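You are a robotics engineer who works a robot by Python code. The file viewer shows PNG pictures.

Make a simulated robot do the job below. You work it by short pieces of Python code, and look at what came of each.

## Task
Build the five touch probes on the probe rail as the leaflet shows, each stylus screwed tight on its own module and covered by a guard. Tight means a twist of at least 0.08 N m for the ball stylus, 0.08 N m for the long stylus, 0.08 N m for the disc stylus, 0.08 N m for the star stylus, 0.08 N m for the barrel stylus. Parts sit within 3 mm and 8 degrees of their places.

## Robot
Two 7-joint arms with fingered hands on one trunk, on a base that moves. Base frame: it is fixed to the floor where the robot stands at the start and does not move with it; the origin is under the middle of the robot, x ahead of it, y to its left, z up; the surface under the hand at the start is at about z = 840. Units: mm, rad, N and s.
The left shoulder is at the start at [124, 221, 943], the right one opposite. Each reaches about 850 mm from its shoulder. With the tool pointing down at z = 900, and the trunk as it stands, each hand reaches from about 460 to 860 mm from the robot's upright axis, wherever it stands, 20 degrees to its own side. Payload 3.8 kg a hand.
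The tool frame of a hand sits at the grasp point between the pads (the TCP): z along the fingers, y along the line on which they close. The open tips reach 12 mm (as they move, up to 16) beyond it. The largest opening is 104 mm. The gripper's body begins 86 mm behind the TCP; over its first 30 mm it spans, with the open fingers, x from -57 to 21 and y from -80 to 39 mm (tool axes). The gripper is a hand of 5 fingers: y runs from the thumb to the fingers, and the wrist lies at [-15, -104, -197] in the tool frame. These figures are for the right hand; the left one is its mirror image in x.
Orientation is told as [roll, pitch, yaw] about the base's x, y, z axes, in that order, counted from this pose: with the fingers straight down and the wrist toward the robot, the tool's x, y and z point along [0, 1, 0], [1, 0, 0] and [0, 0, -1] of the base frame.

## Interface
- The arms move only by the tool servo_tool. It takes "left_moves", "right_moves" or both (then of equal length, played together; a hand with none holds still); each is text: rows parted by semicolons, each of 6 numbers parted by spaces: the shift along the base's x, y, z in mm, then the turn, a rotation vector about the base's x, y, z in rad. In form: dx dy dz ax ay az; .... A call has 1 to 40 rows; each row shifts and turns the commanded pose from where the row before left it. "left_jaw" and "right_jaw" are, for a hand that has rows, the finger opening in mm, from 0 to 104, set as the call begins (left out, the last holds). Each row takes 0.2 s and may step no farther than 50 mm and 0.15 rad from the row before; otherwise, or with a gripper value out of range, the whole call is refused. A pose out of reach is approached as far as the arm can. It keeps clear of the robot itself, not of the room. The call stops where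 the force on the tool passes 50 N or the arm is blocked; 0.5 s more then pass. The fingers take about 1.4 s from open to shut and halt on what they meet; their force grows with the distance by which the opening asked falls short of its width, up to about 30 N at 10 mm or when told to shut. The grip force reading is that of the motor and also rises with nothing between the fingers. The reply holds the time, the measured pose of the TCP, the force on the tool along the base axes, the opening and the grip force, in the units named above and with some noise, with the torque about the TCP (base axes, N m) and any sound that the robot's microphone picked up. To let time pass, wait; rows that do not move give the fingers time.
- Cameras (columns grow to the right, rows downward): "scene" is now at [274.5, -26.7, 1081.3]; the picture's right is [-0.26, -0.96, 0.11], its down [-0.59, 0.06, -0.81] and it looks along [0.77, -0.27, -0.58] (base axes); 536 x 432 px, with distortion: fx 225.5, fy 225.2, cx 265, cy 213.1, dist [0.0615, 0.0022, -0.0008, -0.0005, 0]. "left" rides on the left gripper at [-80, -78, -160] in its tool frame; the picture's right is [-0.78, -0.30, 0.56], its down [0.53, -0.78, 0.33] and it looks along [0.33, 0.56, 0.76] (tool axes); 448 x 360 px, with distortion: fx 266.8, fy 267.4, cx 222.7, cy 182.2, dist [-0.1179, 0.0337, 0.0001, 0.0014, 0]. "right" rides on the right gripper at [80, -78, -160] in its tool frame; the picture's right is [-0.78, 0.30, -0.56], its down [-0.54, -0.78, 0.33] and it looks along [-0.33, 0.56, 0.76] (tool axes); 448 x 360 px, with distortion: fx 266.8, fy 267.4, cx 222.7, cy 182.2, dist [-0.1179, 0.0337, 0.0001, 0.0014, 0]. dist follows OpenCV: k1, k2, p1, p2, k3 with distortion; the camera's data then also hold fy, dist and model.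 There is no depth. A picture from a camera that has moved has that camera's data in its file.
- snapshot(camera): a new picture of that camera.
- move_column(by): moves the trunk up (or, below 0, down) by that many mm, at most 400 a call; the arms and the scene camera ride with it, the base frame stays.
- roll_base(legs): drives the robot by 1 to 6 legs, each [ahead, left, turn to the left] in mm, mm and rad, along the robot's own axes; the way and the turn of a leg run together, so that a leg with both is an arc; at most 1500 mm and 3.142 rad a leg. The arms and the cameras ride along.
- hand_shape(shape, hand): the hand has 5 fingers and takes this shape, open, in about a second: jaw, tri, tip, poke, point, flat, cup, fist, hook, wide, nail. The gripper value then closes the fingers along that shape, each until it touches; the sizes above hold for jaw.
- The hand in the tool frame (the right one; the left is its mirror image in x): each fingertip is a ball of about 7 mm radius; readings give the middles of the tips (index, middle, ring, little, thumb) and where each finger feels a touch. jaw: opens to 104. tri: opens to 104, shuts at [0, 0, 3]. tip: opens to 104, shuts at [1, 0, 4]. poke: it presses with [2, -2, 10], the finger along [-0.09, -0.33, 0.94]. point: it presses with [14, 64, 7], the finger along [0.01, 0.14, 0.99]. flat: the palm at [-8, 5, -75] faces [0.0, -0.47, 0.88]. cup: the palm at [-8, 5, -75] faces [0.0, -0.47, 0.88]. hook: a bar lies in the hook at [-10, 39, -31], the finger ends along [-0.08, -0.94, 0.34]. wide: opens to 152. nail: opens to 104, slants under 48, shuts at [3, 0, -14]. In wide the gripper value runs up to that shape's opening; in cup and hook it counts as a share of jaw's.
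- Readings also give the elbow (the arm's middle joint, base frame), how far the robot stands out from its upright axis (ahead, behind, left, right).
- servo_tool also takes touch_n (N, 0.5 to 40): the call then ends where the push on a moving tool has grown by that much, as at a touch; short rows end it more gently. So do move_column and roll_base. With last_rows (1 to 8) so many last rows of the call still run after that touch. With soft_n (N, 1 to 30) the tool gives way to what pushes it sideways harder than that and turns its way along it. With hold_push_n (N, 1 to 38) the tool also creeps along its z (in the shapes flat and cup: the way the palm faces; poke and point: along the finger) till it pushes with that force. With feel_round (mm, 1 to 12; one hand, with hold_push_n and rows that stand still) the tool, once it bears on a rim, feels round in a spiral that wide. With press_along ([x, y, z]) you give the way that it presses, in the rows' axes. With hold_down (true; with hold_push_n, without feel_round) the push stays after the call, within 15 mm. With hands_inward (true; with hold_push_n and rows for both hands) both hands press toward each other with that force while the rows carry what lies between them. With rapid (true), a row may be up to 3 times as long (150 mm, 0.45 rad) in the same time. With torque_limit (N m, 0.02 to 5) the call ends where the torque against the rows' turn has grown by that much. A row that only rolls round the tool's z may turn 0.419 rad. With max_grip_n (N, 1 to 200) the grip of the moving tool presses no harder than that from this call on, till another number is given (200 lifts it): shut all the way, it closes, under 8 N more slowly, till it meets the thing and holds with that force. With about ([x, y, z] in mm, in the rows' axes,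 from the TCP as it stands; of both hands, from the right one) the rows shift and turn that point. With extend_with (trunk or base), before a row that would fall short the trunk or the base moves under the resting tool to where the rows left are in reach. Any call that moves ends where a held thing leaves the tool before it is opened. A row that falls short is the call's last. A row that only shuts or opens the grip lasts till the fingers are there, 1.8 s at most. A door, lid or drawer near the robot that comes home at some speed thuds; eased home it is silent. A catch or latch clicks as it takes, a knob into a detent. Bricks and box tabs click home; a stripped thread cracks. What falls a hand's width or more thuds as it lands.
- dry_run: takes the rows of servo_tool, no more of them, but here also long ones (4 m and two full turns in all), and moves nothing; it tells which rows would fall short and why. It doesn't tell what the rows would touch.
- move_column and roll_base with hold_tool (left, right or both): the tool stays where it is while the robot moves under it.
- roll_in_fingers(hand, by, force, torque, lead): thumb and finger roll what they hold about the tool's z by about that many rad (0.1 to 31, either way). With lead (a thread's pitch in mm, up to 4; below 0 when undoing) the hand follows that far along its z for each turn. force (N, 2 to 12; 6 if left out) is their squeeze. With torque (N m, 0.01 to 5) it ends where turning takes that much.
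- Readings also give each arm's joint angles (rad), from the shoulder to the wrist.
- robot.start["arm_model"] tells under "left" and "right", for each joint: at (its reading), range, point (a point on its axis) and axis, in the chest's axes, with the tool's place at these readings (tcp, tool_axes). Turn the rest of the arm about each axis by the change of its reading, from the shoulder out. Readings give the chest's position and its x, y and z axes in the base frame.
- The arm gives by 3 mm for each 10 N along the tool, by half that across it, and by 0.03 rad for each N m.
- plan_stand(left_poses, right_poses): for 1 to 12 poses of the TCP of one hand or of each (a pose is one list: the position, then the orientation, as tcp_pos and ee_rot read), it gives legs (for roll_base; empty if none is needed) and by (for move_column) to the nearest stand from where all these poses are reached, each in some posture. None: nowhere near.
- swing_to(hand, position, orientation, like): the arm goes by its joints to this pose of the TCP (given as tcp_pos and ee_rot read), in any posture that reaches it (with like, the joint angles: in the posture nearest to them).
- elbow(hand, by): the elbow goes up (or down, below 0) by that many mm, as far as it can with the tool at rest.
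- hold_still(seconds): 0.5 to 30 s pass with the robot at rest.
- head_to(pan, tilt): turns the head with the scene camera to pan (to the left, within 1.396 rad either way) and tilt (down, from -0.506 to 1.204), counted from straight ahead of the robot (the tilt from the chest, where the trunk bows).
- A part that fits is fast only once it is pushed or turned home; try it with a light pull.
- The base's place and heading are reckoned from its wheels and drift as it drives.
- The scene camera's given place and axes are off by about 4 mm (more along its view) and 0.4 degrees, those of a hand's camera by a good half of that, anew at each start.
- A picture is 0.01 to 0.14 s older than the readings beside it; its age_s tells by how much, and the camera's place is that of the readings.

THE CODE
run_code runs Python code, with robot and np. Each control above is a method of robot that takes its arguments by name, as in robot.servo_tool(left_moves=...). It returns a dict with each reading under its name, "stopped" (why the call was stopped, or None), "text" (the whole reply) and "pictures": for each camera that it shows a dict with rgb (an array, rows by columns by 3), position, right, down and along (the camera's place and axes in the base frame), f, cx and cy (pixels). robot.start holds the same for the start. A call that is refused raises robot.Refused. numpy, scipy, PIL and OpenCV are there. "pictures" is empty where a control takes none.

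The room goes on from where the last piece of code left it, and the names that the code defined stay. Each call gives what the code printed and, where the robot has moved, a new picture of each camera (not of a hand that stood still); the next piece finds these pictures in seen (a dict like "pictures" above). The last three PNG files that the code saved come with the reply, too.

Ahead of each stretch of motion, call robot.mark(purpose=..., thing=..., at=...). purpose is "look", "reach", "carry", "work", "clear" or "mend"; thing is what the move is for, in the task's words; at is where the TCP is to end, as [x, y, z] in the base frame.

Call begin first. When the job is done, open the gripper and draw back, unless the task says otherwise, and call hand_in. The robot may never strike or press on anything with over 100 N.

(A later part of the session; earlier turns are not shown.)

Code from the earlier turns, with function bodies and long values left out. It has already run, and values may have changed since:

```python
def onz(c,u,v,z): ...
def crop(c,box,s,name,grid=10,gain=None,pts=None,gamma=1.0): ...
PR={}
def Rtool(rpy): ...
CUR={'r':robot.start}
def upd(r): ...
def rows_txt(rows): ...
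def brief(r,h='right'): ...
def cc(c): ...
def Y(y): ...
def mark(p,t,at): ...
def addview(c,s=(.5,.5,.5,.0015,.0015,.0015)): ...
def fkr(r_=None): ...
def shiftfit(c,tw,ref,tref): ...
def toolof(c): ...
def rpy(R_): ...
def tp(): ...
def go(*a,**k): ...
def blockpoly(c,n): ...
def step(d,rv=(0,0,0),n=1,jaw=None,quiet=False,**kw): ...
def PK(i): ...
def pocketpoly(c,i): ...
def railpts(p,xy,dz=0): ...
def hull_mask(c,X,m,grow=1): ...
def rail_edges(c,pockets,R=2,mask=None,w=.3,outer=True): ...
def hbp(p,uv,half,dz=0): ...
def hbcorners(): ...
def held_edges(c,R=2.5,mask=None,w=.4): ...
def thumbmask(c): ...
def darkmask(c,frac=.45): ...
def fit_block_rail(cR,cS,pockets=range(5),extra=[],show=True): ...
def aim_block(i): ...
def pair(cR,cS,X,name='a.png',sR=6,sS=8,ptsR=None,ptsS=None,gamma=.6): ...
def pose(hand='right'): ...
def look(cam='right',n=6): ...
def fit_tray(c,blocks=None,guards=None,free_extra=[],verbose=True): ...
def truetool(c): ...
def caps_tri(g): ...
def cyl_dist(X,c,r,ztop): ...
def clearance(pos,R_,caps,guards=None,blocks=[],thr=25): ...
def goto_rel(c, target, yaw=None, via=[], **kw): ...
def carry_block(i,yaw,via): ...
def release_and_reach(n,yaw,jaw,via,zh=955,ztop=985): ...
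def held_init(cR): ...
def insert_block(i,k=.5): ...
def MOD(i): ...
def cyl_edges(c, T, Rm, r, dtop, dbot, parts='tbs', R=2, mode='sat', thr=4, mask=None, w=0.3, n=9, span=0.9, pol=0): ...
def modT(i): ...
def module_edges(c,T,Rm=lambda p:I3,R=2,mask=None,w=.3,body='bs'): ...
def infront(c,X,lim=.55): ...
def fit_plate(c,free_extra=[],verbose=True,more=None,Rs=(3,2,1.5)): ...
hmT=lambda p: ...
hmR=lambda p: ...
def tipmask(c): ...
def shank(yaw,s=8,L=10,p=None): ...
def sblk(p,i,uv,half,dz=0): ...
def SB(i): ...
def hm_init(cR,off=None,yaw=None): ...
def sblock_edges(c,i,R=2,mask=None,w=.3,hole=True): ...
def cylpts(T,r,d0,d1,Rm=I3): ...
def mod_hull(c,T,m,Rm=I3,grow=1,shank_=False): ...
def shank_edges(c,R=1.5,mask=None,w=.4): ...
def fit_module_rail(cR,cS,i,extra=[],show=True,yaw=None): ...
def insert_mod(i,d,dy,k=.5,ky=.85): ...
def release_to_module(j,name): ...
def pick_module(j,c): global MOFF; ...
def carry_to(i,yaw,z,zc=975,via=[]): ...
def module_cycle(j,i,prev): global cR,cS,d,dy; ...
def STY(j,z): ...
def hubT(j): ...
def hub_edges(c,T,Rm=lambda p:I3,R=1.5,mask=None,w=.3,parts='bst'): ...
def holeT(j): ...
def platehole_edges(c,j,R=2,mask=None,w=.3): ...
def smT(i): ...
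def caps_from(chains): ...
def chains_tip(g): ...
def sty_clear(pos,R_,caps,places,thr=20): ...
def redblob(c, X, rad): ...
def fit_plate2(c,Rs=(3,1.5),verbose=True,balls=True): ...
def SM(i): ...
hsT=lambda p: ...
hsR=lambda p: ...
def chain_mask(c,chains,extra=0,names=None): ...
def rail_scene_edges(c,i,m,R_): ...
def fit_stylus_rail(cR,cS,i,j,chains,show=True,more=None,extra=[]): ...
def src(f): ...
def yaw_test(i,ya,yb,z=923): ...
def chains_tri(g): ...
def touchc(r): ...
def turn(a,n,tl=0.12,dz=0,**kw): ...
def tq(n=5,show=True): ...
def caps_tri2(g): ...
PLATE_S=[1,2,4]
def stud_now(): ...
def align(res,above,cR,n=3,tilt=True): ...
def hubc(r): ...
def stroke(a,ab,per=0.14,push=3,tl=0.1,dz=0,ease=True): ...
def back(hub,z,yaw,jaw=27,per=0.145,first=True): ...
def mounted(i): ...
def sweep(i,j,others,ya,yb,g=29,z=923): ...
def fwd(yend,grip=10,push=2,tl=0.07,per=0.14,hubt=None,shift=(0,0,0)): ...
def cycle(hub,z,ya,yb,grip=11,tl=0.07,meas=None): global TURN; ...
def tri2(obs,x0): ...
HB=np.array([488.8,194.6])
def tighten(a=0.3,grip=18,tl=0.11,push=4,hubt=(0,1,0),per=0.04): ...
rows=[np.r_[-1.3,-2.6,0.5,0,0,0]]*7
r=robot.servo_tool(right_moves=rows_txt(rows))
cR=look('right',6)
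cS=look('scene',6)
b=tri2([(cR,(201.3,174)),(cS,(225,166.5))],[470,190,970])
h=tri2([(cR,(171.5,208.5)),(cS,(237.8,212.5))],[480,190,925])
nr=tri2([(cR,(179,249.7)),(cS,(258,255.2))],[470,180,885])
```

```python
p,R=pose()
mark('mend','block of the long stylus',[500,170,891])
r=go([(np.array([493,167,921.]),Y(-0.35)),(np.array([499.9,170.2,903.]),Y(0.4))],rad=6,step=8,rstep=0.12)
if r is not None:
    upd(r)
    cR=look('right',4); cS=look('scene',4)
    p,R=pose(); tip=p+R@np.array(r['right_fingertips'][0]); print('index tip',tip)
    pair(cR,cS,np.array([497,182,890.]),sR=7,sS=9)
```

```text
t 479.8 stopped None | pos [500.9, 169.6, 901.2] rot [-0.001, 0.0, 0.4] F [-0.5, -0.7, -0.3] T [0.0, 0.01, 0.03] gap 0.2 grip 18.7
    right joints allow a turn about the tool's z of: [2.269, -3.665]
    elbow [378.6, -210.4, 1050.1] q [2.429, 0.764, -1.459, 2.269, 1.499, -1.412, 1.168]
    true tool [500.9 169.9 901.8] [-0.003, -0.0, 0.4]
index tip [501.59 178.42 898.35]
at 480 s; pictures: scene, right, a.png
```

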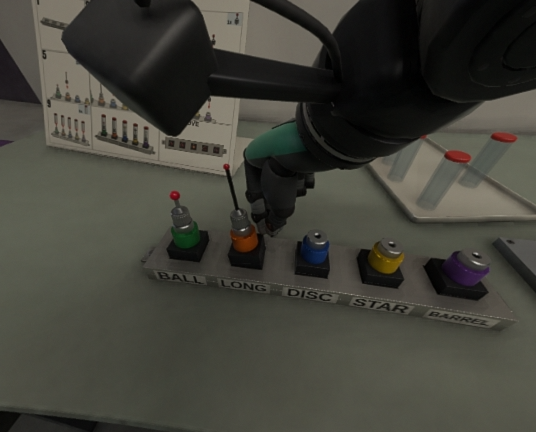

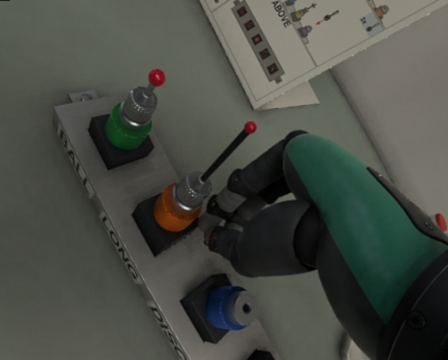

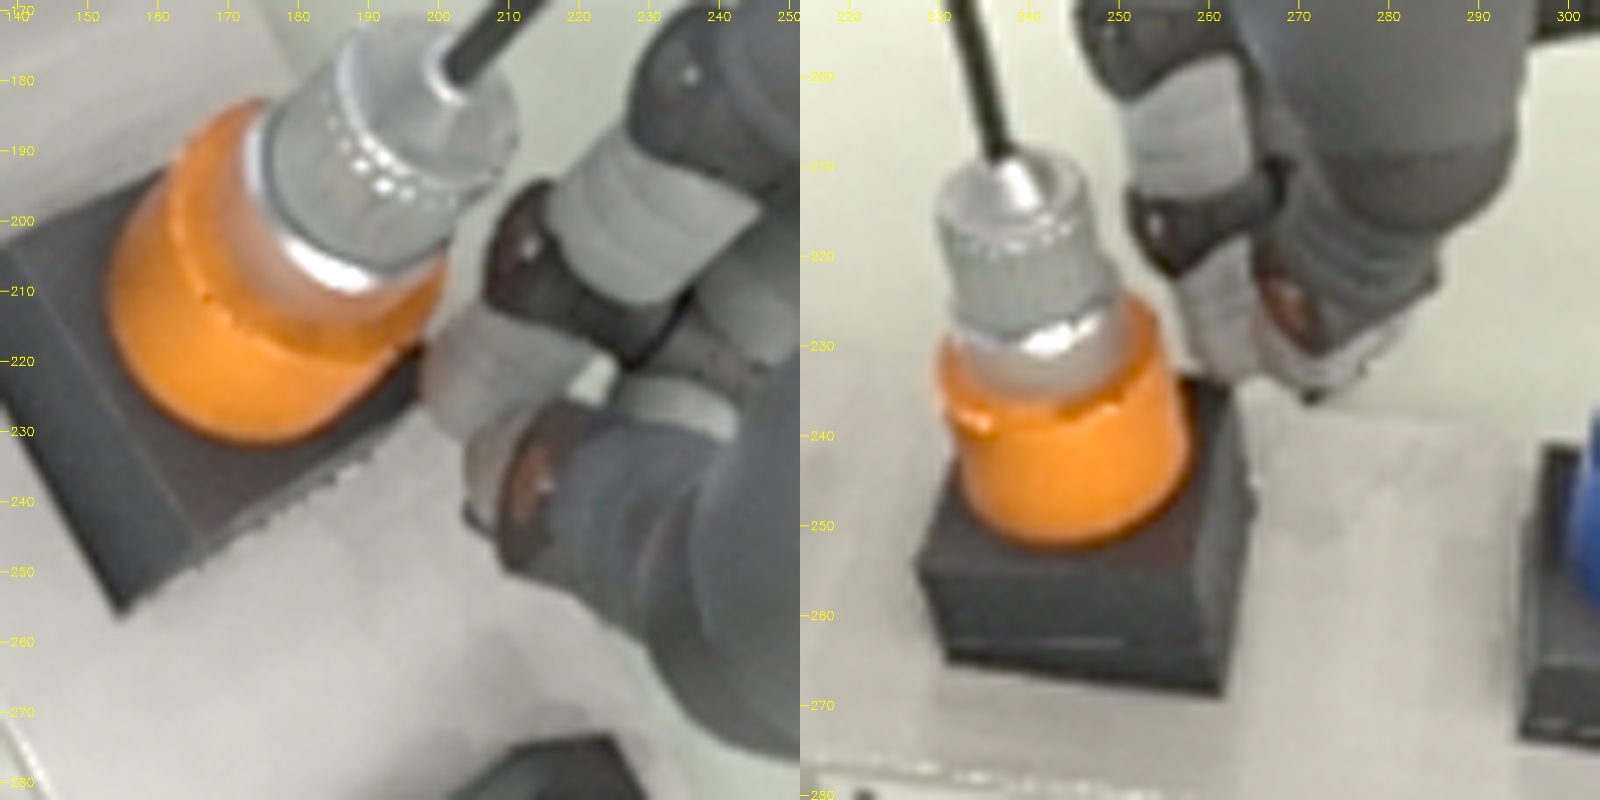

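```python
rows=[np.r_[-0.6,0.5,-1.5,0,0,0]]*2+[np.r_[0,0,-1.5,0,0,0]]*9
r=robot.servo_tool(right_moves=rows_txt(rows),touch_n=14); upd(r); brief(r)
print([l for l in r['text'].split('\n') if 'sound' in l or 'heard' in l])
cR=look('right',3); cS=look('scene',3)
pair(cR,cS,np.array([492,190,890.]),sR=7,sS=9)
```

```text
t 482.2 stopped None | pos [498.7, 171.1, 890.9] rot [0.0, -0.006, 0.397] F [2.3, -0.5, 9.8] T [0.08, -0.03, -0.03] gap 0.2 grip 18.5
    right_touch: [[5.1, 3.0, 6.9], -, -, -, -]
    right joints allow a turn about the tool's z of: [2.269, -3.84]
[]
at 482 s; pictures: scene, right, a.png
```

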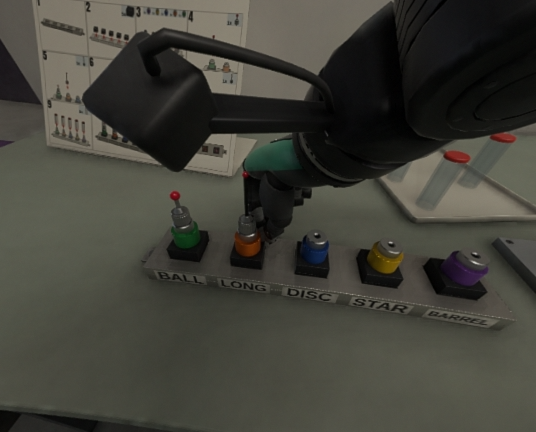

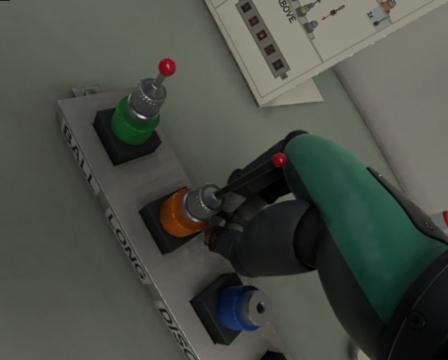

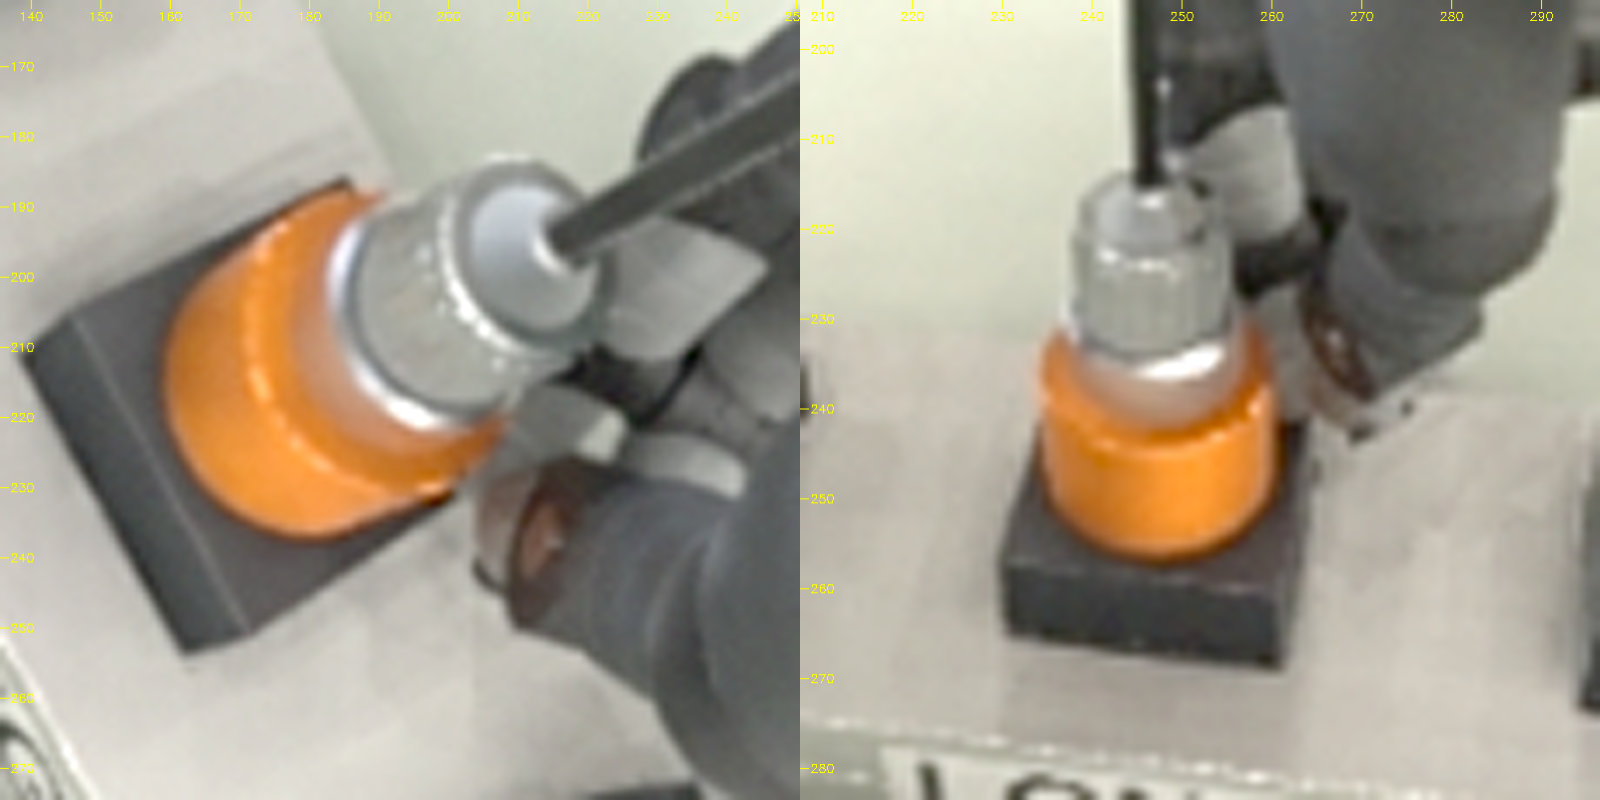

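```python
p,R=pose()
mark('work','long stylus',[488,194,926])
p1=p-4*R[:,0]; p1[2]=926
r=go([(p+np.array([0,0,6])-1.5*R[:,0],Y(0.4)),(p1,Y(0.4))],rad=3,step=12); upd(r)
r=robot.servo_tool(right_moves='0 0 0 0 0 0',right_jaw=36); upd(r)
p,R=pose()
pn=np.r_[HB,0]-R@np.array([-0.3,0.5,0]); pn[2]=926
d=pn-p; print(d,r['right_finger_gap'])
for s in np.linspace(0,1,5): print(sty_clear(p+d*s,R,caps_tri2(36),{0:mounted(1),3:mounted(0)},thr=40))
r=robot.servo_tool(right_moves=rows_txt([np.r_[d*k,0,0,0] for k in (0.1,0.25,0.3,0.25,0.1)])); upd(r); brief(r)
cR=look('right',4); cS=look('scene',4)
res=fit_stylus_rail(cR,cS,1,0,chains_tri(36))
print(PR['hs'],truetool(cR)[0],pose()[0],r['right_fingertips'])
```

```text
t 483.7 stopped None | pos [499.3, 167.1, 920.4] rot [-0.003, 0.007, 0.408] F [-0.5, -0.2, -0.4] T [0.01, 0.02, 0.0] gap 0.2 grip 17.6
    right joints allow a turn about the tool's z of: [2.269, -3.665]
    elbow [374.4, -209.6, 1057.7] q [2.442, 0.764, -1.428, 2.236, 1.548, -1.436, 1.129]
    true tool [498.8 167.1 921.5] [-0.003, 0.007, 0.406]
[-10.66  27.47   4.86] 36.6
{'long': (15.6, 'index')}
{'long': (12.7, 'index')}
{'long': (11.8, 'index')}
{'long': (12.9, 'index')}
{'long': (14.3, 'middle'), 'ball': (34.3, 'index')}
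t 486.4 stopped None | pos [489.7, 194.6, 924.5] rot [-0.003, 0.007, 0.408] F [0.0, -0.5, 0.4] T [-0.01, 0.02, 0.01] gap 36.7 grip 0.1
    right joints allow a turn about the tool's z of: [2.269, -3.665]
v101 [1.7466, -1.2432, -1.6361, 0.0004, -0.0005, -0.0004] +- [0.528, 0.482, 0.715, 0.002, 0.002, 0.002]
hs [488.3039, 196.5016, 926.7435, -0.0044, -0.0119] +- [0.827, 0.352, 1.115, 0.006, 0.01]
sm1 [-0.3579, 1.1339, 0.9961] +- [0.303, 0.277, 0.38]
rms/max r 0.02/0.0
edges r0.58 r1.00 r1.07 r0.89 s0.62 s0.35 s0.64 s0.63 s0.67 s0.84 s0.39 s0.21 s0.35 s0.65 s0.70 s0.67 s0.86 s0.89 s0.30 s0.58 s0.35 s0.37 s0.52 s0.25 r0.90 r0.82 r1.00 s0.55 s1.12 s0.27
to go [ 1.1  -0.75  3.83] tilt [-0.004, -0.012] hub top in tool [ 4.02 -1.56 -3.33]
[488.3  196.5  926.74  -0.    -0.01] [491.31 193.4  923.42] [489.5  194.63 925.02] [[8.7, 24.3, 4.4], [-9.2, 25.2, 4.1], [-24.5, -6.7, -55.8], [-35.5, -8.0, -62.2], [0.2, -26.5, 3.4]]
at 486 s; pictures: scene, right, a.png
```

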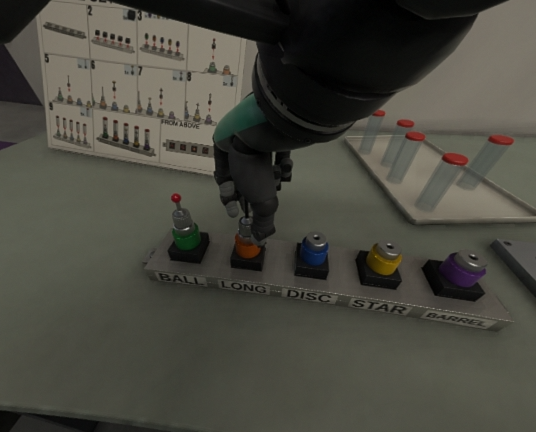

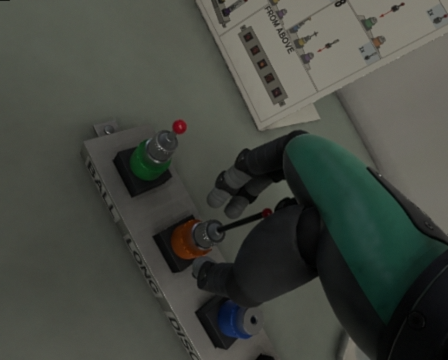

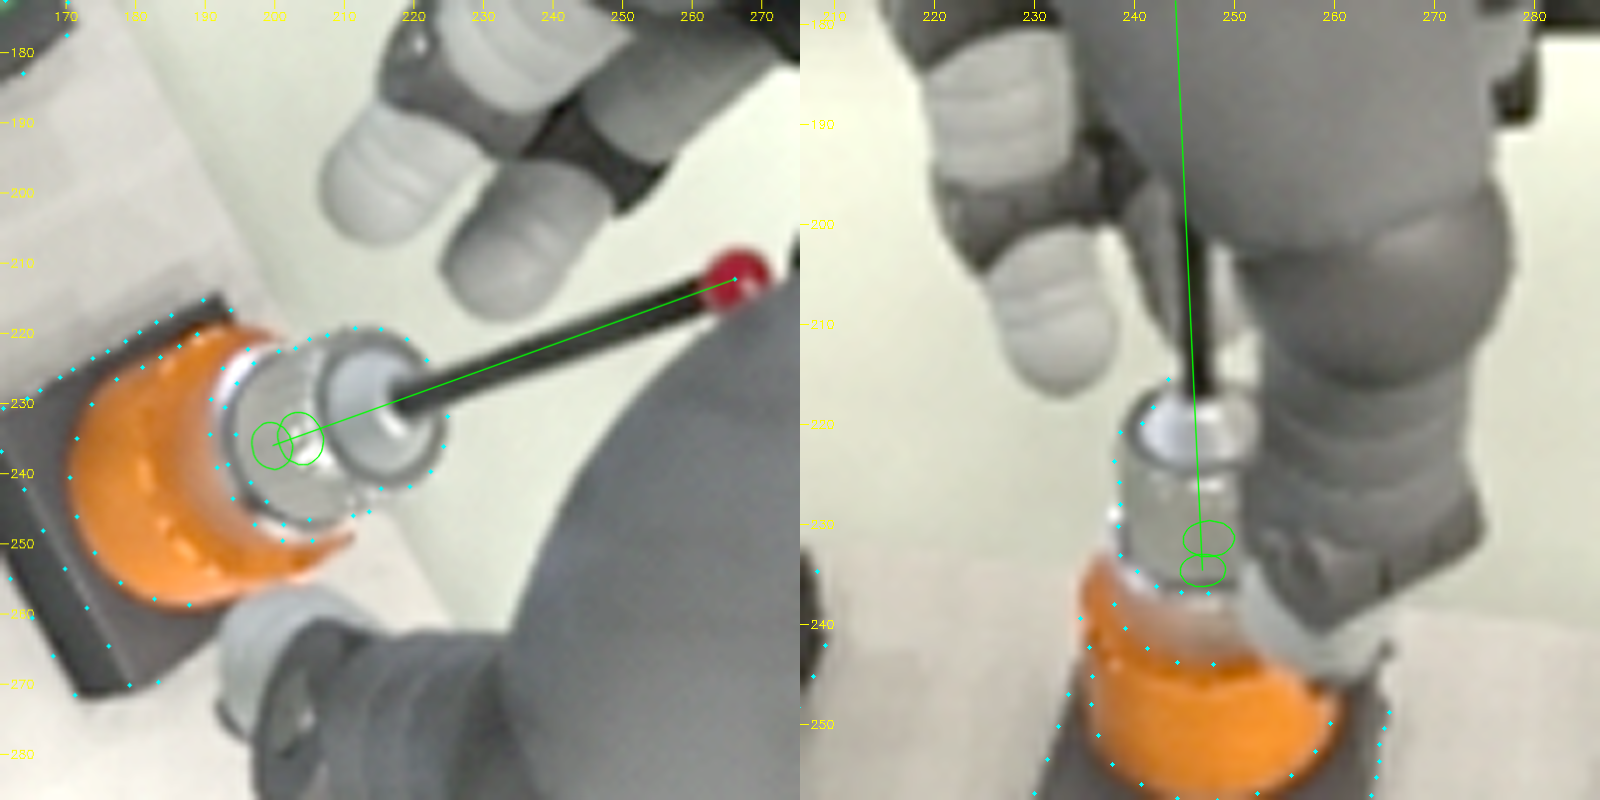

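```python
def final_tighten(a=0.6,grip=17,tl=0.115,per=0.06):
    r=robot.servo_tool(right_moves='0 0 0 0 0 0',right_jaw=0,max_grip_n=12); upd(r)
    h=hubc(r)[0]; print('closed: hub',h[:2].round(1),'touch',[t for t in r.get('right_touch') or [] if t],'grip',r['right_grasp_force'])
    if abs(h[0]+0.3)>2.2:
        print('off centre, not turned'); return None
    R=Rtool(r['right_ee_rot']); y0=r['right_ee_rot'][2]
    n=int(np.ceil(a/per)); rows=[np.r_[0,0,0,0,0,-a/n]]*n
    r=robot.servo_tool(right_moves=rows_txt(rows),right_jaw=0,max_grip_n=grip,about=(R@np.r_[h[:2],0]).tolist(),torque_limit=tl)
    r2=robot.servo_tool(right_moves='0 0 0 0 0 0',right_jaw=32); upd(r2)
    print('tighten',r['stopped'],'turned %.2f'%(y0-r['right_ee_rot'][2]),'T',r['right_ft_torque'],'F',r['right_ft_force'],'grip',r['right_grasp_force'],'hub',hubc(r)[0][:2].round(1),'touch',[t for t in r.get('right_touch') or [] if t],[l for l in (r['text']+r2['text']).split('\n') if 'sound' in l or 'heard' in l])
    return r
p,R=pose()
print(robot.dry_run(right_moves=rows_txt([np.r_[0,0,0,0,0,-0.06]]*10))['text'][:60])
d=R@np.array([3.0,-1.3,-0.7])
r=robot.servo_tool(right_moves=rows_txt([np.r_[d/2,0,0,0]]*2),right_jaw=21); upd(r)
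r=final_tighten()
cR=look('right',3); cS=look('scene',3)
pair(cR,cS,SM(1)+np.array([0,0,10]))
```

```text
every row is in reach
right fingertips at the last pose, as 
closed: hub [-1.2  0.1] touch [[5.2, 6.1, 3.9], [-6.3, 7.8, 4.5], [0.0, -8.8, 3.6]] grip 9.1
tighten stopped in row 10 (right hand): the torque grew by the amount asked; the commanded pose is now the measured one turned 0.50 T [-0.02, -0.05, 0.09] F [0.1, 1.6, 0.1] grip 16.9 hub [-3.3  1.1] touch [[4.0, 5.7, 2.5], [-5.7, 9.2, 3.9], [-1.3, -6.4, 1.9]] []
at 494 s; pictures: scene, right, a.png
```

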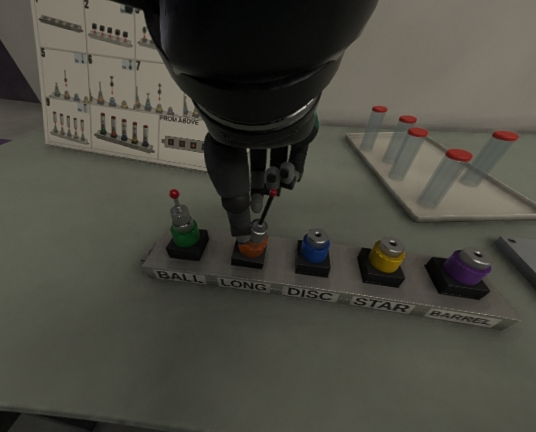

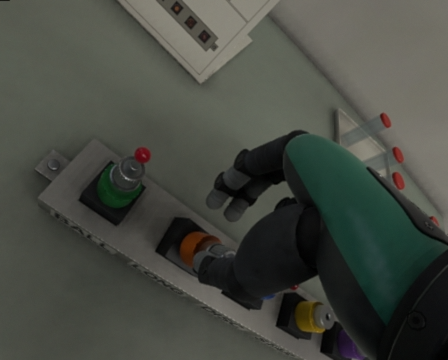

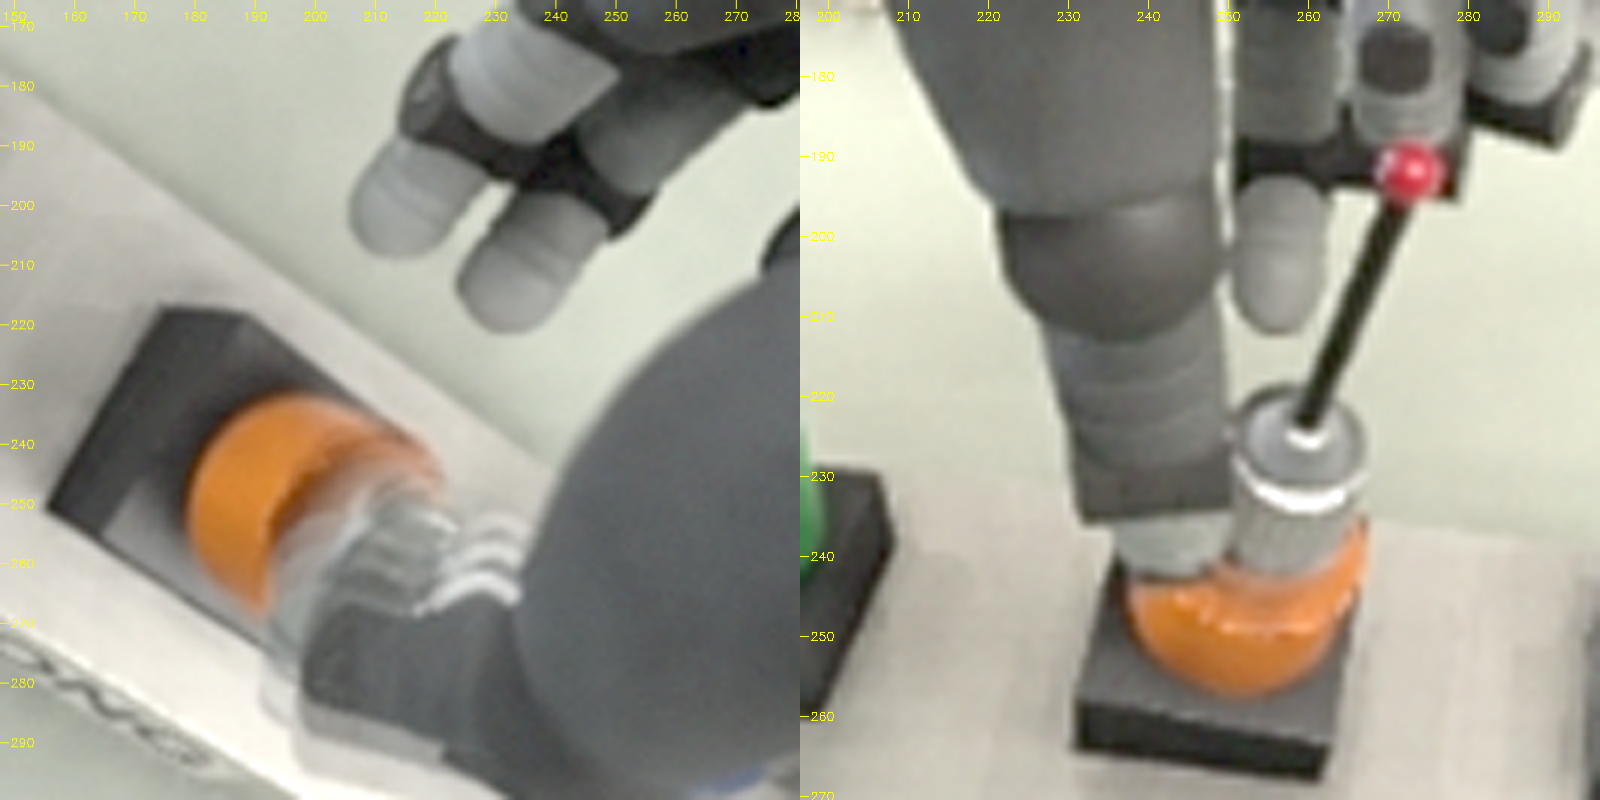

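```python
r=robot.hold_still(seconds=0.5); upd(r); brief(r); print(r['right_fingertips'],r.get('right_touch'),r['right_finger_gap'])
cR=look('right',3); cS=look('scene',3)
crop(cS,(215,165,292,280),8,'b.png',gamma=0.5)
crop(cR,(145,185,330,325),6,'c.png',gamma=0.5)
```

```text
t 494.7 stopped None | pos [487.2, 197.3, 926.1] rot [-0.001, 0.005, -0.095] F [0.2, 1.3, 0.6] T [0.04, 0.03, 0.0] gap 32.6 grip 0.1
    right_mean force: [-0.15, 0.71, 0.63]
[[9.2, 22.4, 4.7], [-9.0, 22.5, 3.9], [-24.5, -7.1, -55.6], [-36.0, -7.9, -63.1], [-0.4, -23.0, 2.6]] None 32.6
at 495 s; pictures: scene, b.png, c.png
```

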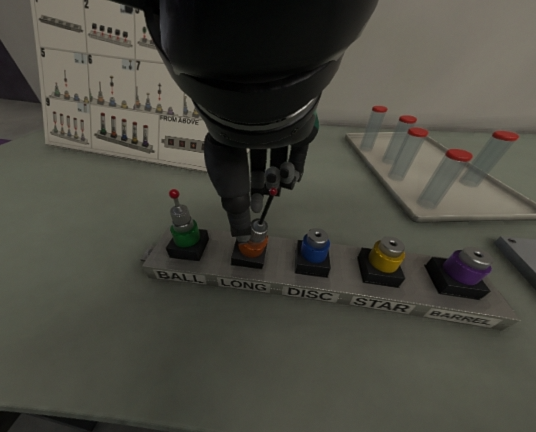

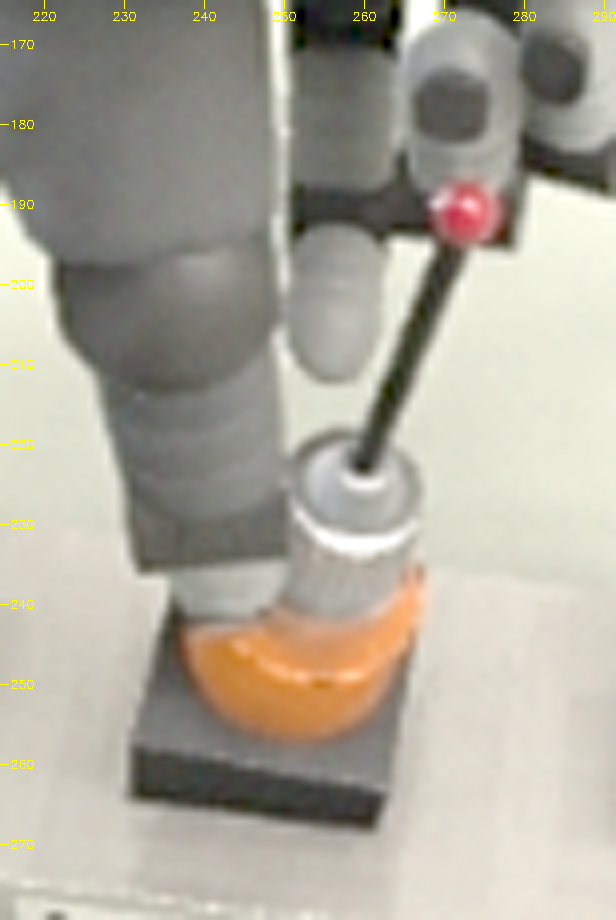

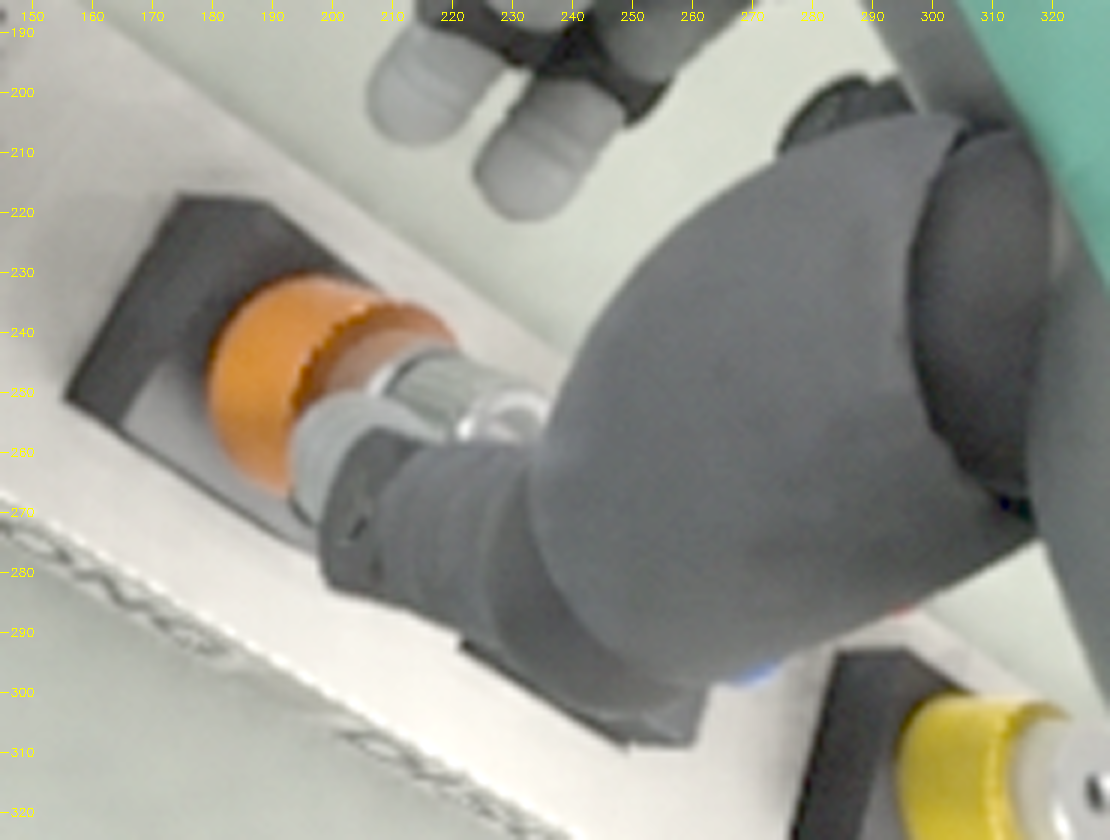

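```python
mark('mend','long stylus',[487,199,928])
r=robot.servo_tool(right_moves='0 1 0.7 0 0 0;0 1 0.7 0 0 0',right_jaw=52); upd(r); brief(r)
cR=look('right',3); cS=look('scene',3)
crop(cS,(215,165,292,280),8,'b.png',gamma=0.5)
crop(cR,(145,185,330,325),6,'c.png',gamma=0.5)
```

```text
t 495.6 stopped None | pos [487.7, 198.7, 927.8] rot [0.001, 0.005, -0.095] F [-0.6, 0.1, 0.5] T [-0.02, -0.03, 0.01] gap 51.3 grip 0.2
    right joints allow a turn about the tool's z of: [1.745, -4.014]
at 496 s; pictures: scene, right, b.png, c.png
```

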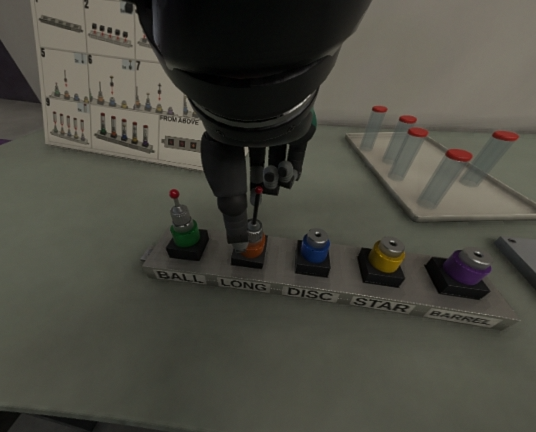

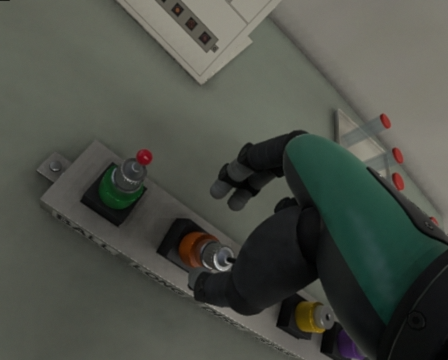

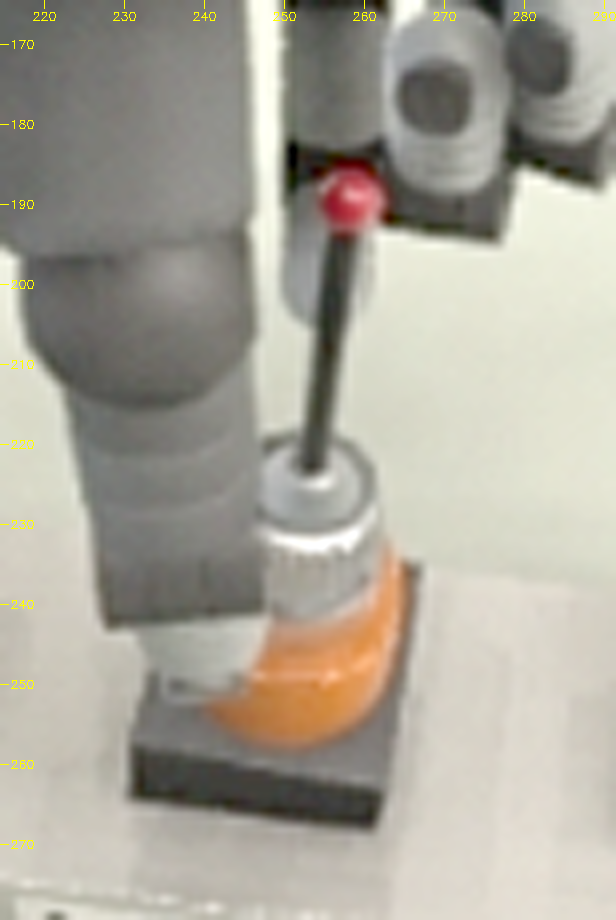

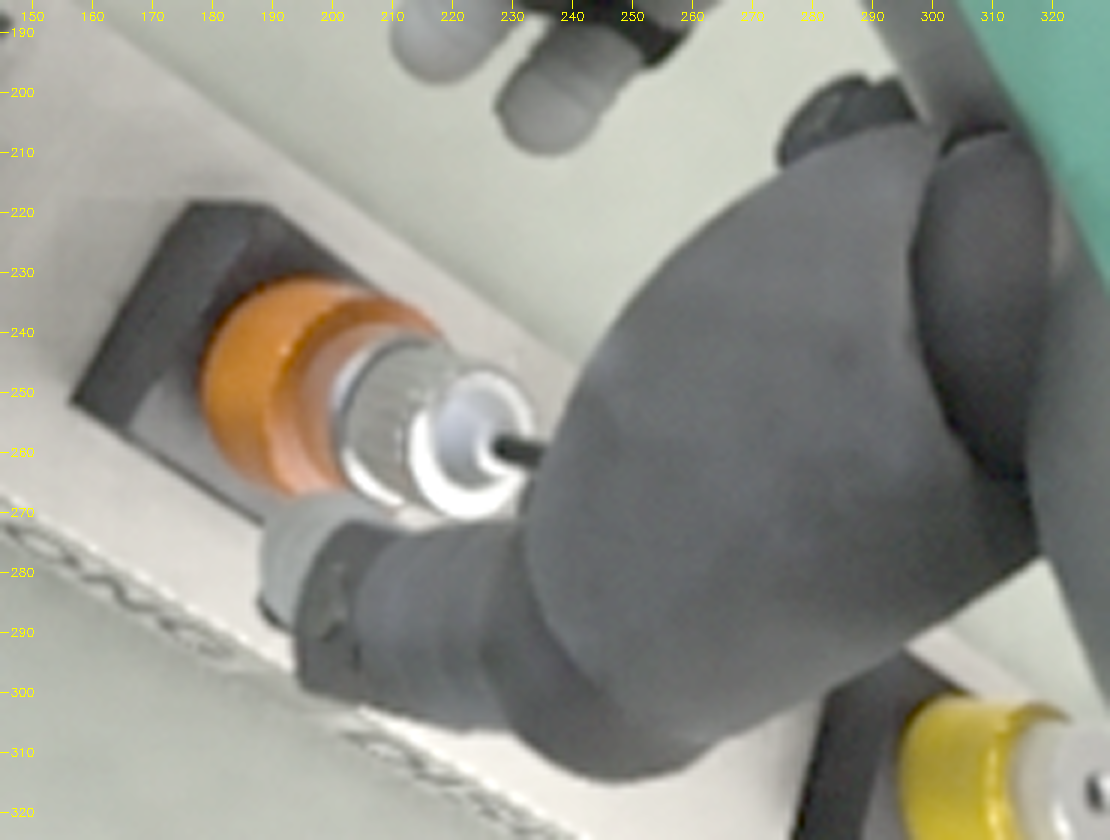

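```python
for c,s in ((cR,(1.5,1.5,1.5,0.002,0.002,0.002)),(cS,(0.7,0.7,0.7,0.002,0.002,0.002))): addview(c,s)
PR[cR['vp']][:3]=[1.5,-1.5,-1.3]
print('green ball',tri2([(cR,(145,156.8)),(cS,(174,193.7))],[500,260,945]))
h=tri2([(cR,(223.3,258.3)),(cS,(253.8,225))],[480,190,925]); print(h)
tt,Rt=truetool(cR); print(tt,pose()[0],'hub in tool',Rt.T@(h[0]-tt))
print('far left top',tri2([(cR,(188.5,218.3)),(cS,(239.5,231))],[500,210,885]))
print('near left top',tri2([(cR,(165.5,256.5)),(cS,(231.2,257.5))],[470,210,885]))
print('far right',onz(cc(cS),267,235,884))
```

```text
green ball (array([503.07, 266.53, 946.69]), array([-0.49,  0.16,  0.58, -0.65]))
(array([472.9 , 188.93, 929.6 ]), array([ 0.36, -0.14, -0.34,  0.43]))
[489.22 197.04 926.09] [487.72 198.54 927.39] hub in tool [ -9.62 -15.49  -3.43]
far left top (array([506.32, 205.78, 888.17]), array([ 0.09, -0.03, -0.09,  0.1 ]))
near left top (array([470.51, 213.16, 884.38]), array([-0.16,  0.06,  0.16, -0.16]))
far right [503.14 172.79 884.  ]
at 496 s; pictures: none, as the robot has not moved
```

```python
hubp=np.array([472.9-1.0,188.9+1.0]); up=np.array([488.7,195.2]); dv=(up-hubp)/np.linalg.norm(up-hubp); yw=float(np.arctan2(dv[1],dv[0])); print(dv,yw)
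start=np.r_[hubp+dv*14.5,926.0]
mark('mend','block of the long stylus',[505,200,926])
r=go([(start,Y(yw))],step=4,rstep=0.1); upd(r)
rows=[np.r_[dv*2.0,0,0,0,0]]*10
r=robot.servo_tool(right_moves=rows_txt(rows),touch_n=7); upd(r); brief(r)
print([l for l in r['text'].split('\n') if 'sound' in l or 'heard' in l])
cR=look('right',3); cS=look('scene',3)
crop(cS,(215,165,292,280),8,'b.png',gamma=0.5)
crop(cR,(145,185,330,325),6,'c.png',gamma=0.5)
```

```text
[0.95 0.3 ] 0.30559397112765896
t 497.2 stopped None | pos [486.9, 193.4, 926.9] rot [-0.001, 0.004, 0.308] F [0.6, -0.2, 0.1] T [-0.01, -0.03, -0.02] gap 51.6 grip 0.0
    right joints allow a turn about the tool's z of: [0.349, -3.665]
    elbow [384.9, -175.9, 1078.6] q [2.529, 0.635, -1.442, 2.203, 1.573, -1.496, 1.318]
    true tool [486.2 193.7 927.2] [-0.002, 0.005, 0.306]
t 499.7 stopped None | pos [504.7, 199.7, 925.8] rot [-0.003, 0.008, 0.306] F [0.1, -0.2, -0.3] T [0.02, -0.04, -0.02] gap 52.5 grip 0.0
    right joints allow a turn about the tool's z of: [2.269, -3.665]
[]
at 500 s; pictures: scene, right, b.png, c.png
```

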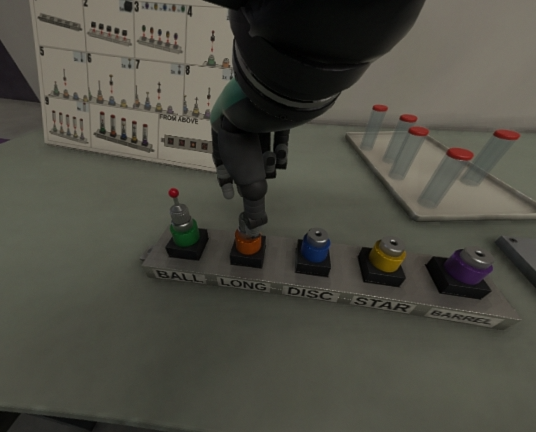

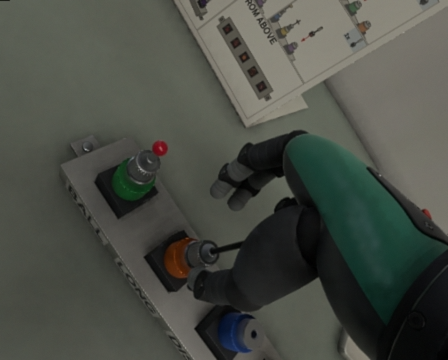

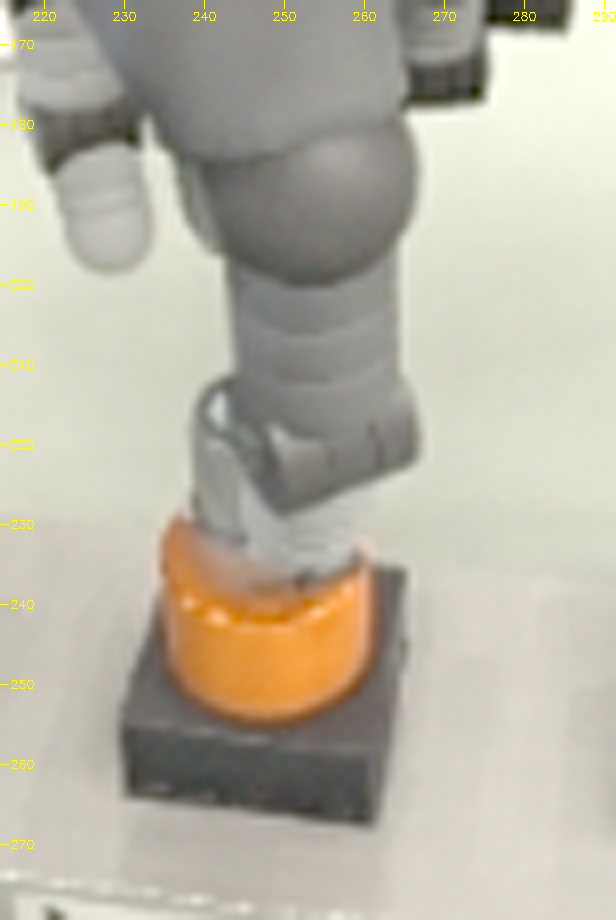

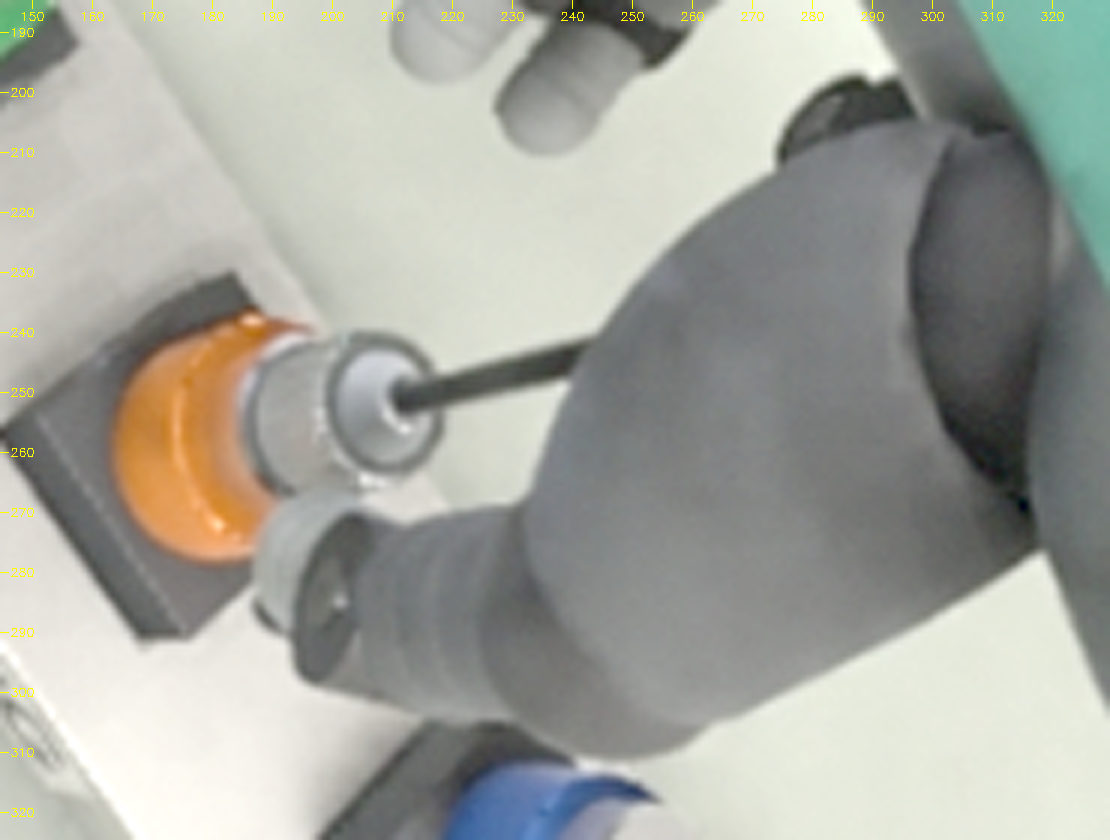

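```python
p,R=pose()
P=STY(4,922)
for yw in (0.2,0.4,0.55,0.8):
    rows=[np.r_[-5,-1.5,75,0,0,0],np.r_[P[0]-p[0]+5,P[1]-p[1]+1.5,0,0,0,yw-0.306],np.r_[0,0,866-p[2]-75,0,0,0]]
    print(yw,robot.dry_run(right_moves=rows_txt(rows))['text'][:90].replace('\n',' '),sty_clear(STY(4,868),Y(yw),caps_tri2(32),{j:STY(j,855.6) for j in PLATE_S},thr=30))
```

```text
0.2 every row is in reach right fingertips at the last pose, as now bent (base frame): [[402.0 {'disc': (8.2, 'ring')}
0.4 every row is in reach right fingertips at the last pose, as now bent (base frame): [[398.0 {'disc': (8.2, 'ring')}
0.55 every row is in reach right fingertips at the last pose, as now bent (base frame): [[395.0 {'disc': (8.2, 'ring')}
0.8 every row is in reach right fingertips at the last pose, as now bent (base frame): [[388.0 {'disc': (8.2, 'ring')}
at 500 s; pictures: scene
```

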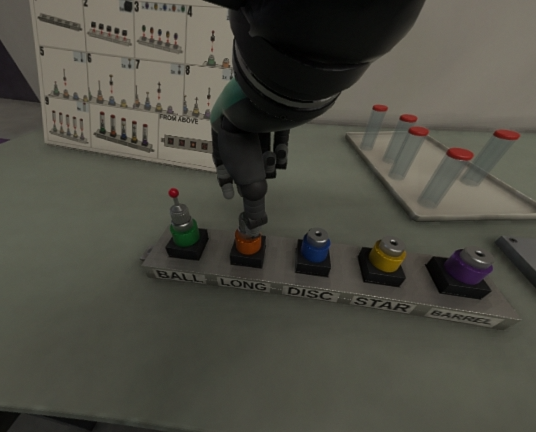

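```python
mark('reach','disc stylus',STY(4,868).round().tolist())
q=p+np.r_[-dv*9,14]
r=go([(q,Y(0.306)),(np.r_[q[:2],1008],Y(0.32)),(np.r_[470,100,1008],Y(0.4)),(STY(4,975),Y(0.55)),(STY(4,922),Y(0.55))],rad=15); upd(r)
cR=look('right',5); cS=look('scene',4)
fit_plate2(cR)
print(truetool(cR)[0],pose()[0],STY(4,0))
crop(cS,(150,160,292,280),7,'b.png',gamma=0.5)
crop(cR,(120,150,300,330),5,'c.png',gamma=0.6)
```

```text
t 504.1 stopped None | pos [368.8, -353.7, 923.2] rot [0.004, -0.006, 0.547] F [-0.2, -0.4, 0.6] T [0.01, 0.01, 0.01] gap 52.5 grip 0.0
    right joints allow a turn about the tool's z of: [4.014, -1.92]
    elbow [53.8, -296.6, 925.2] q [2.253, 2.082, -1.183, 1.738, 2.049, -1.754, -0.712]
    true tool [ 370.  -353.5  923.4] [0.002, -0.005, 0.548]
v105 [1.4202, -0.1307, 0.1415, -0.0005, -0.0007, 0.0005] +- [0.556, 0.559, 0.579, 0.002, 0.002, 0.001]
rms/max r 0.13/0.2
edges r0.04 r0.09 r0.10 r0.10 r0.14 r0.15 r0.11 r0.16
[ 371.51 -353.67  923.65] [ 369.97 -353.53  923.42] [ 370.33 -355.09    0.  ]
at 504 s; pictures: scene, right, b.png, c.png
```

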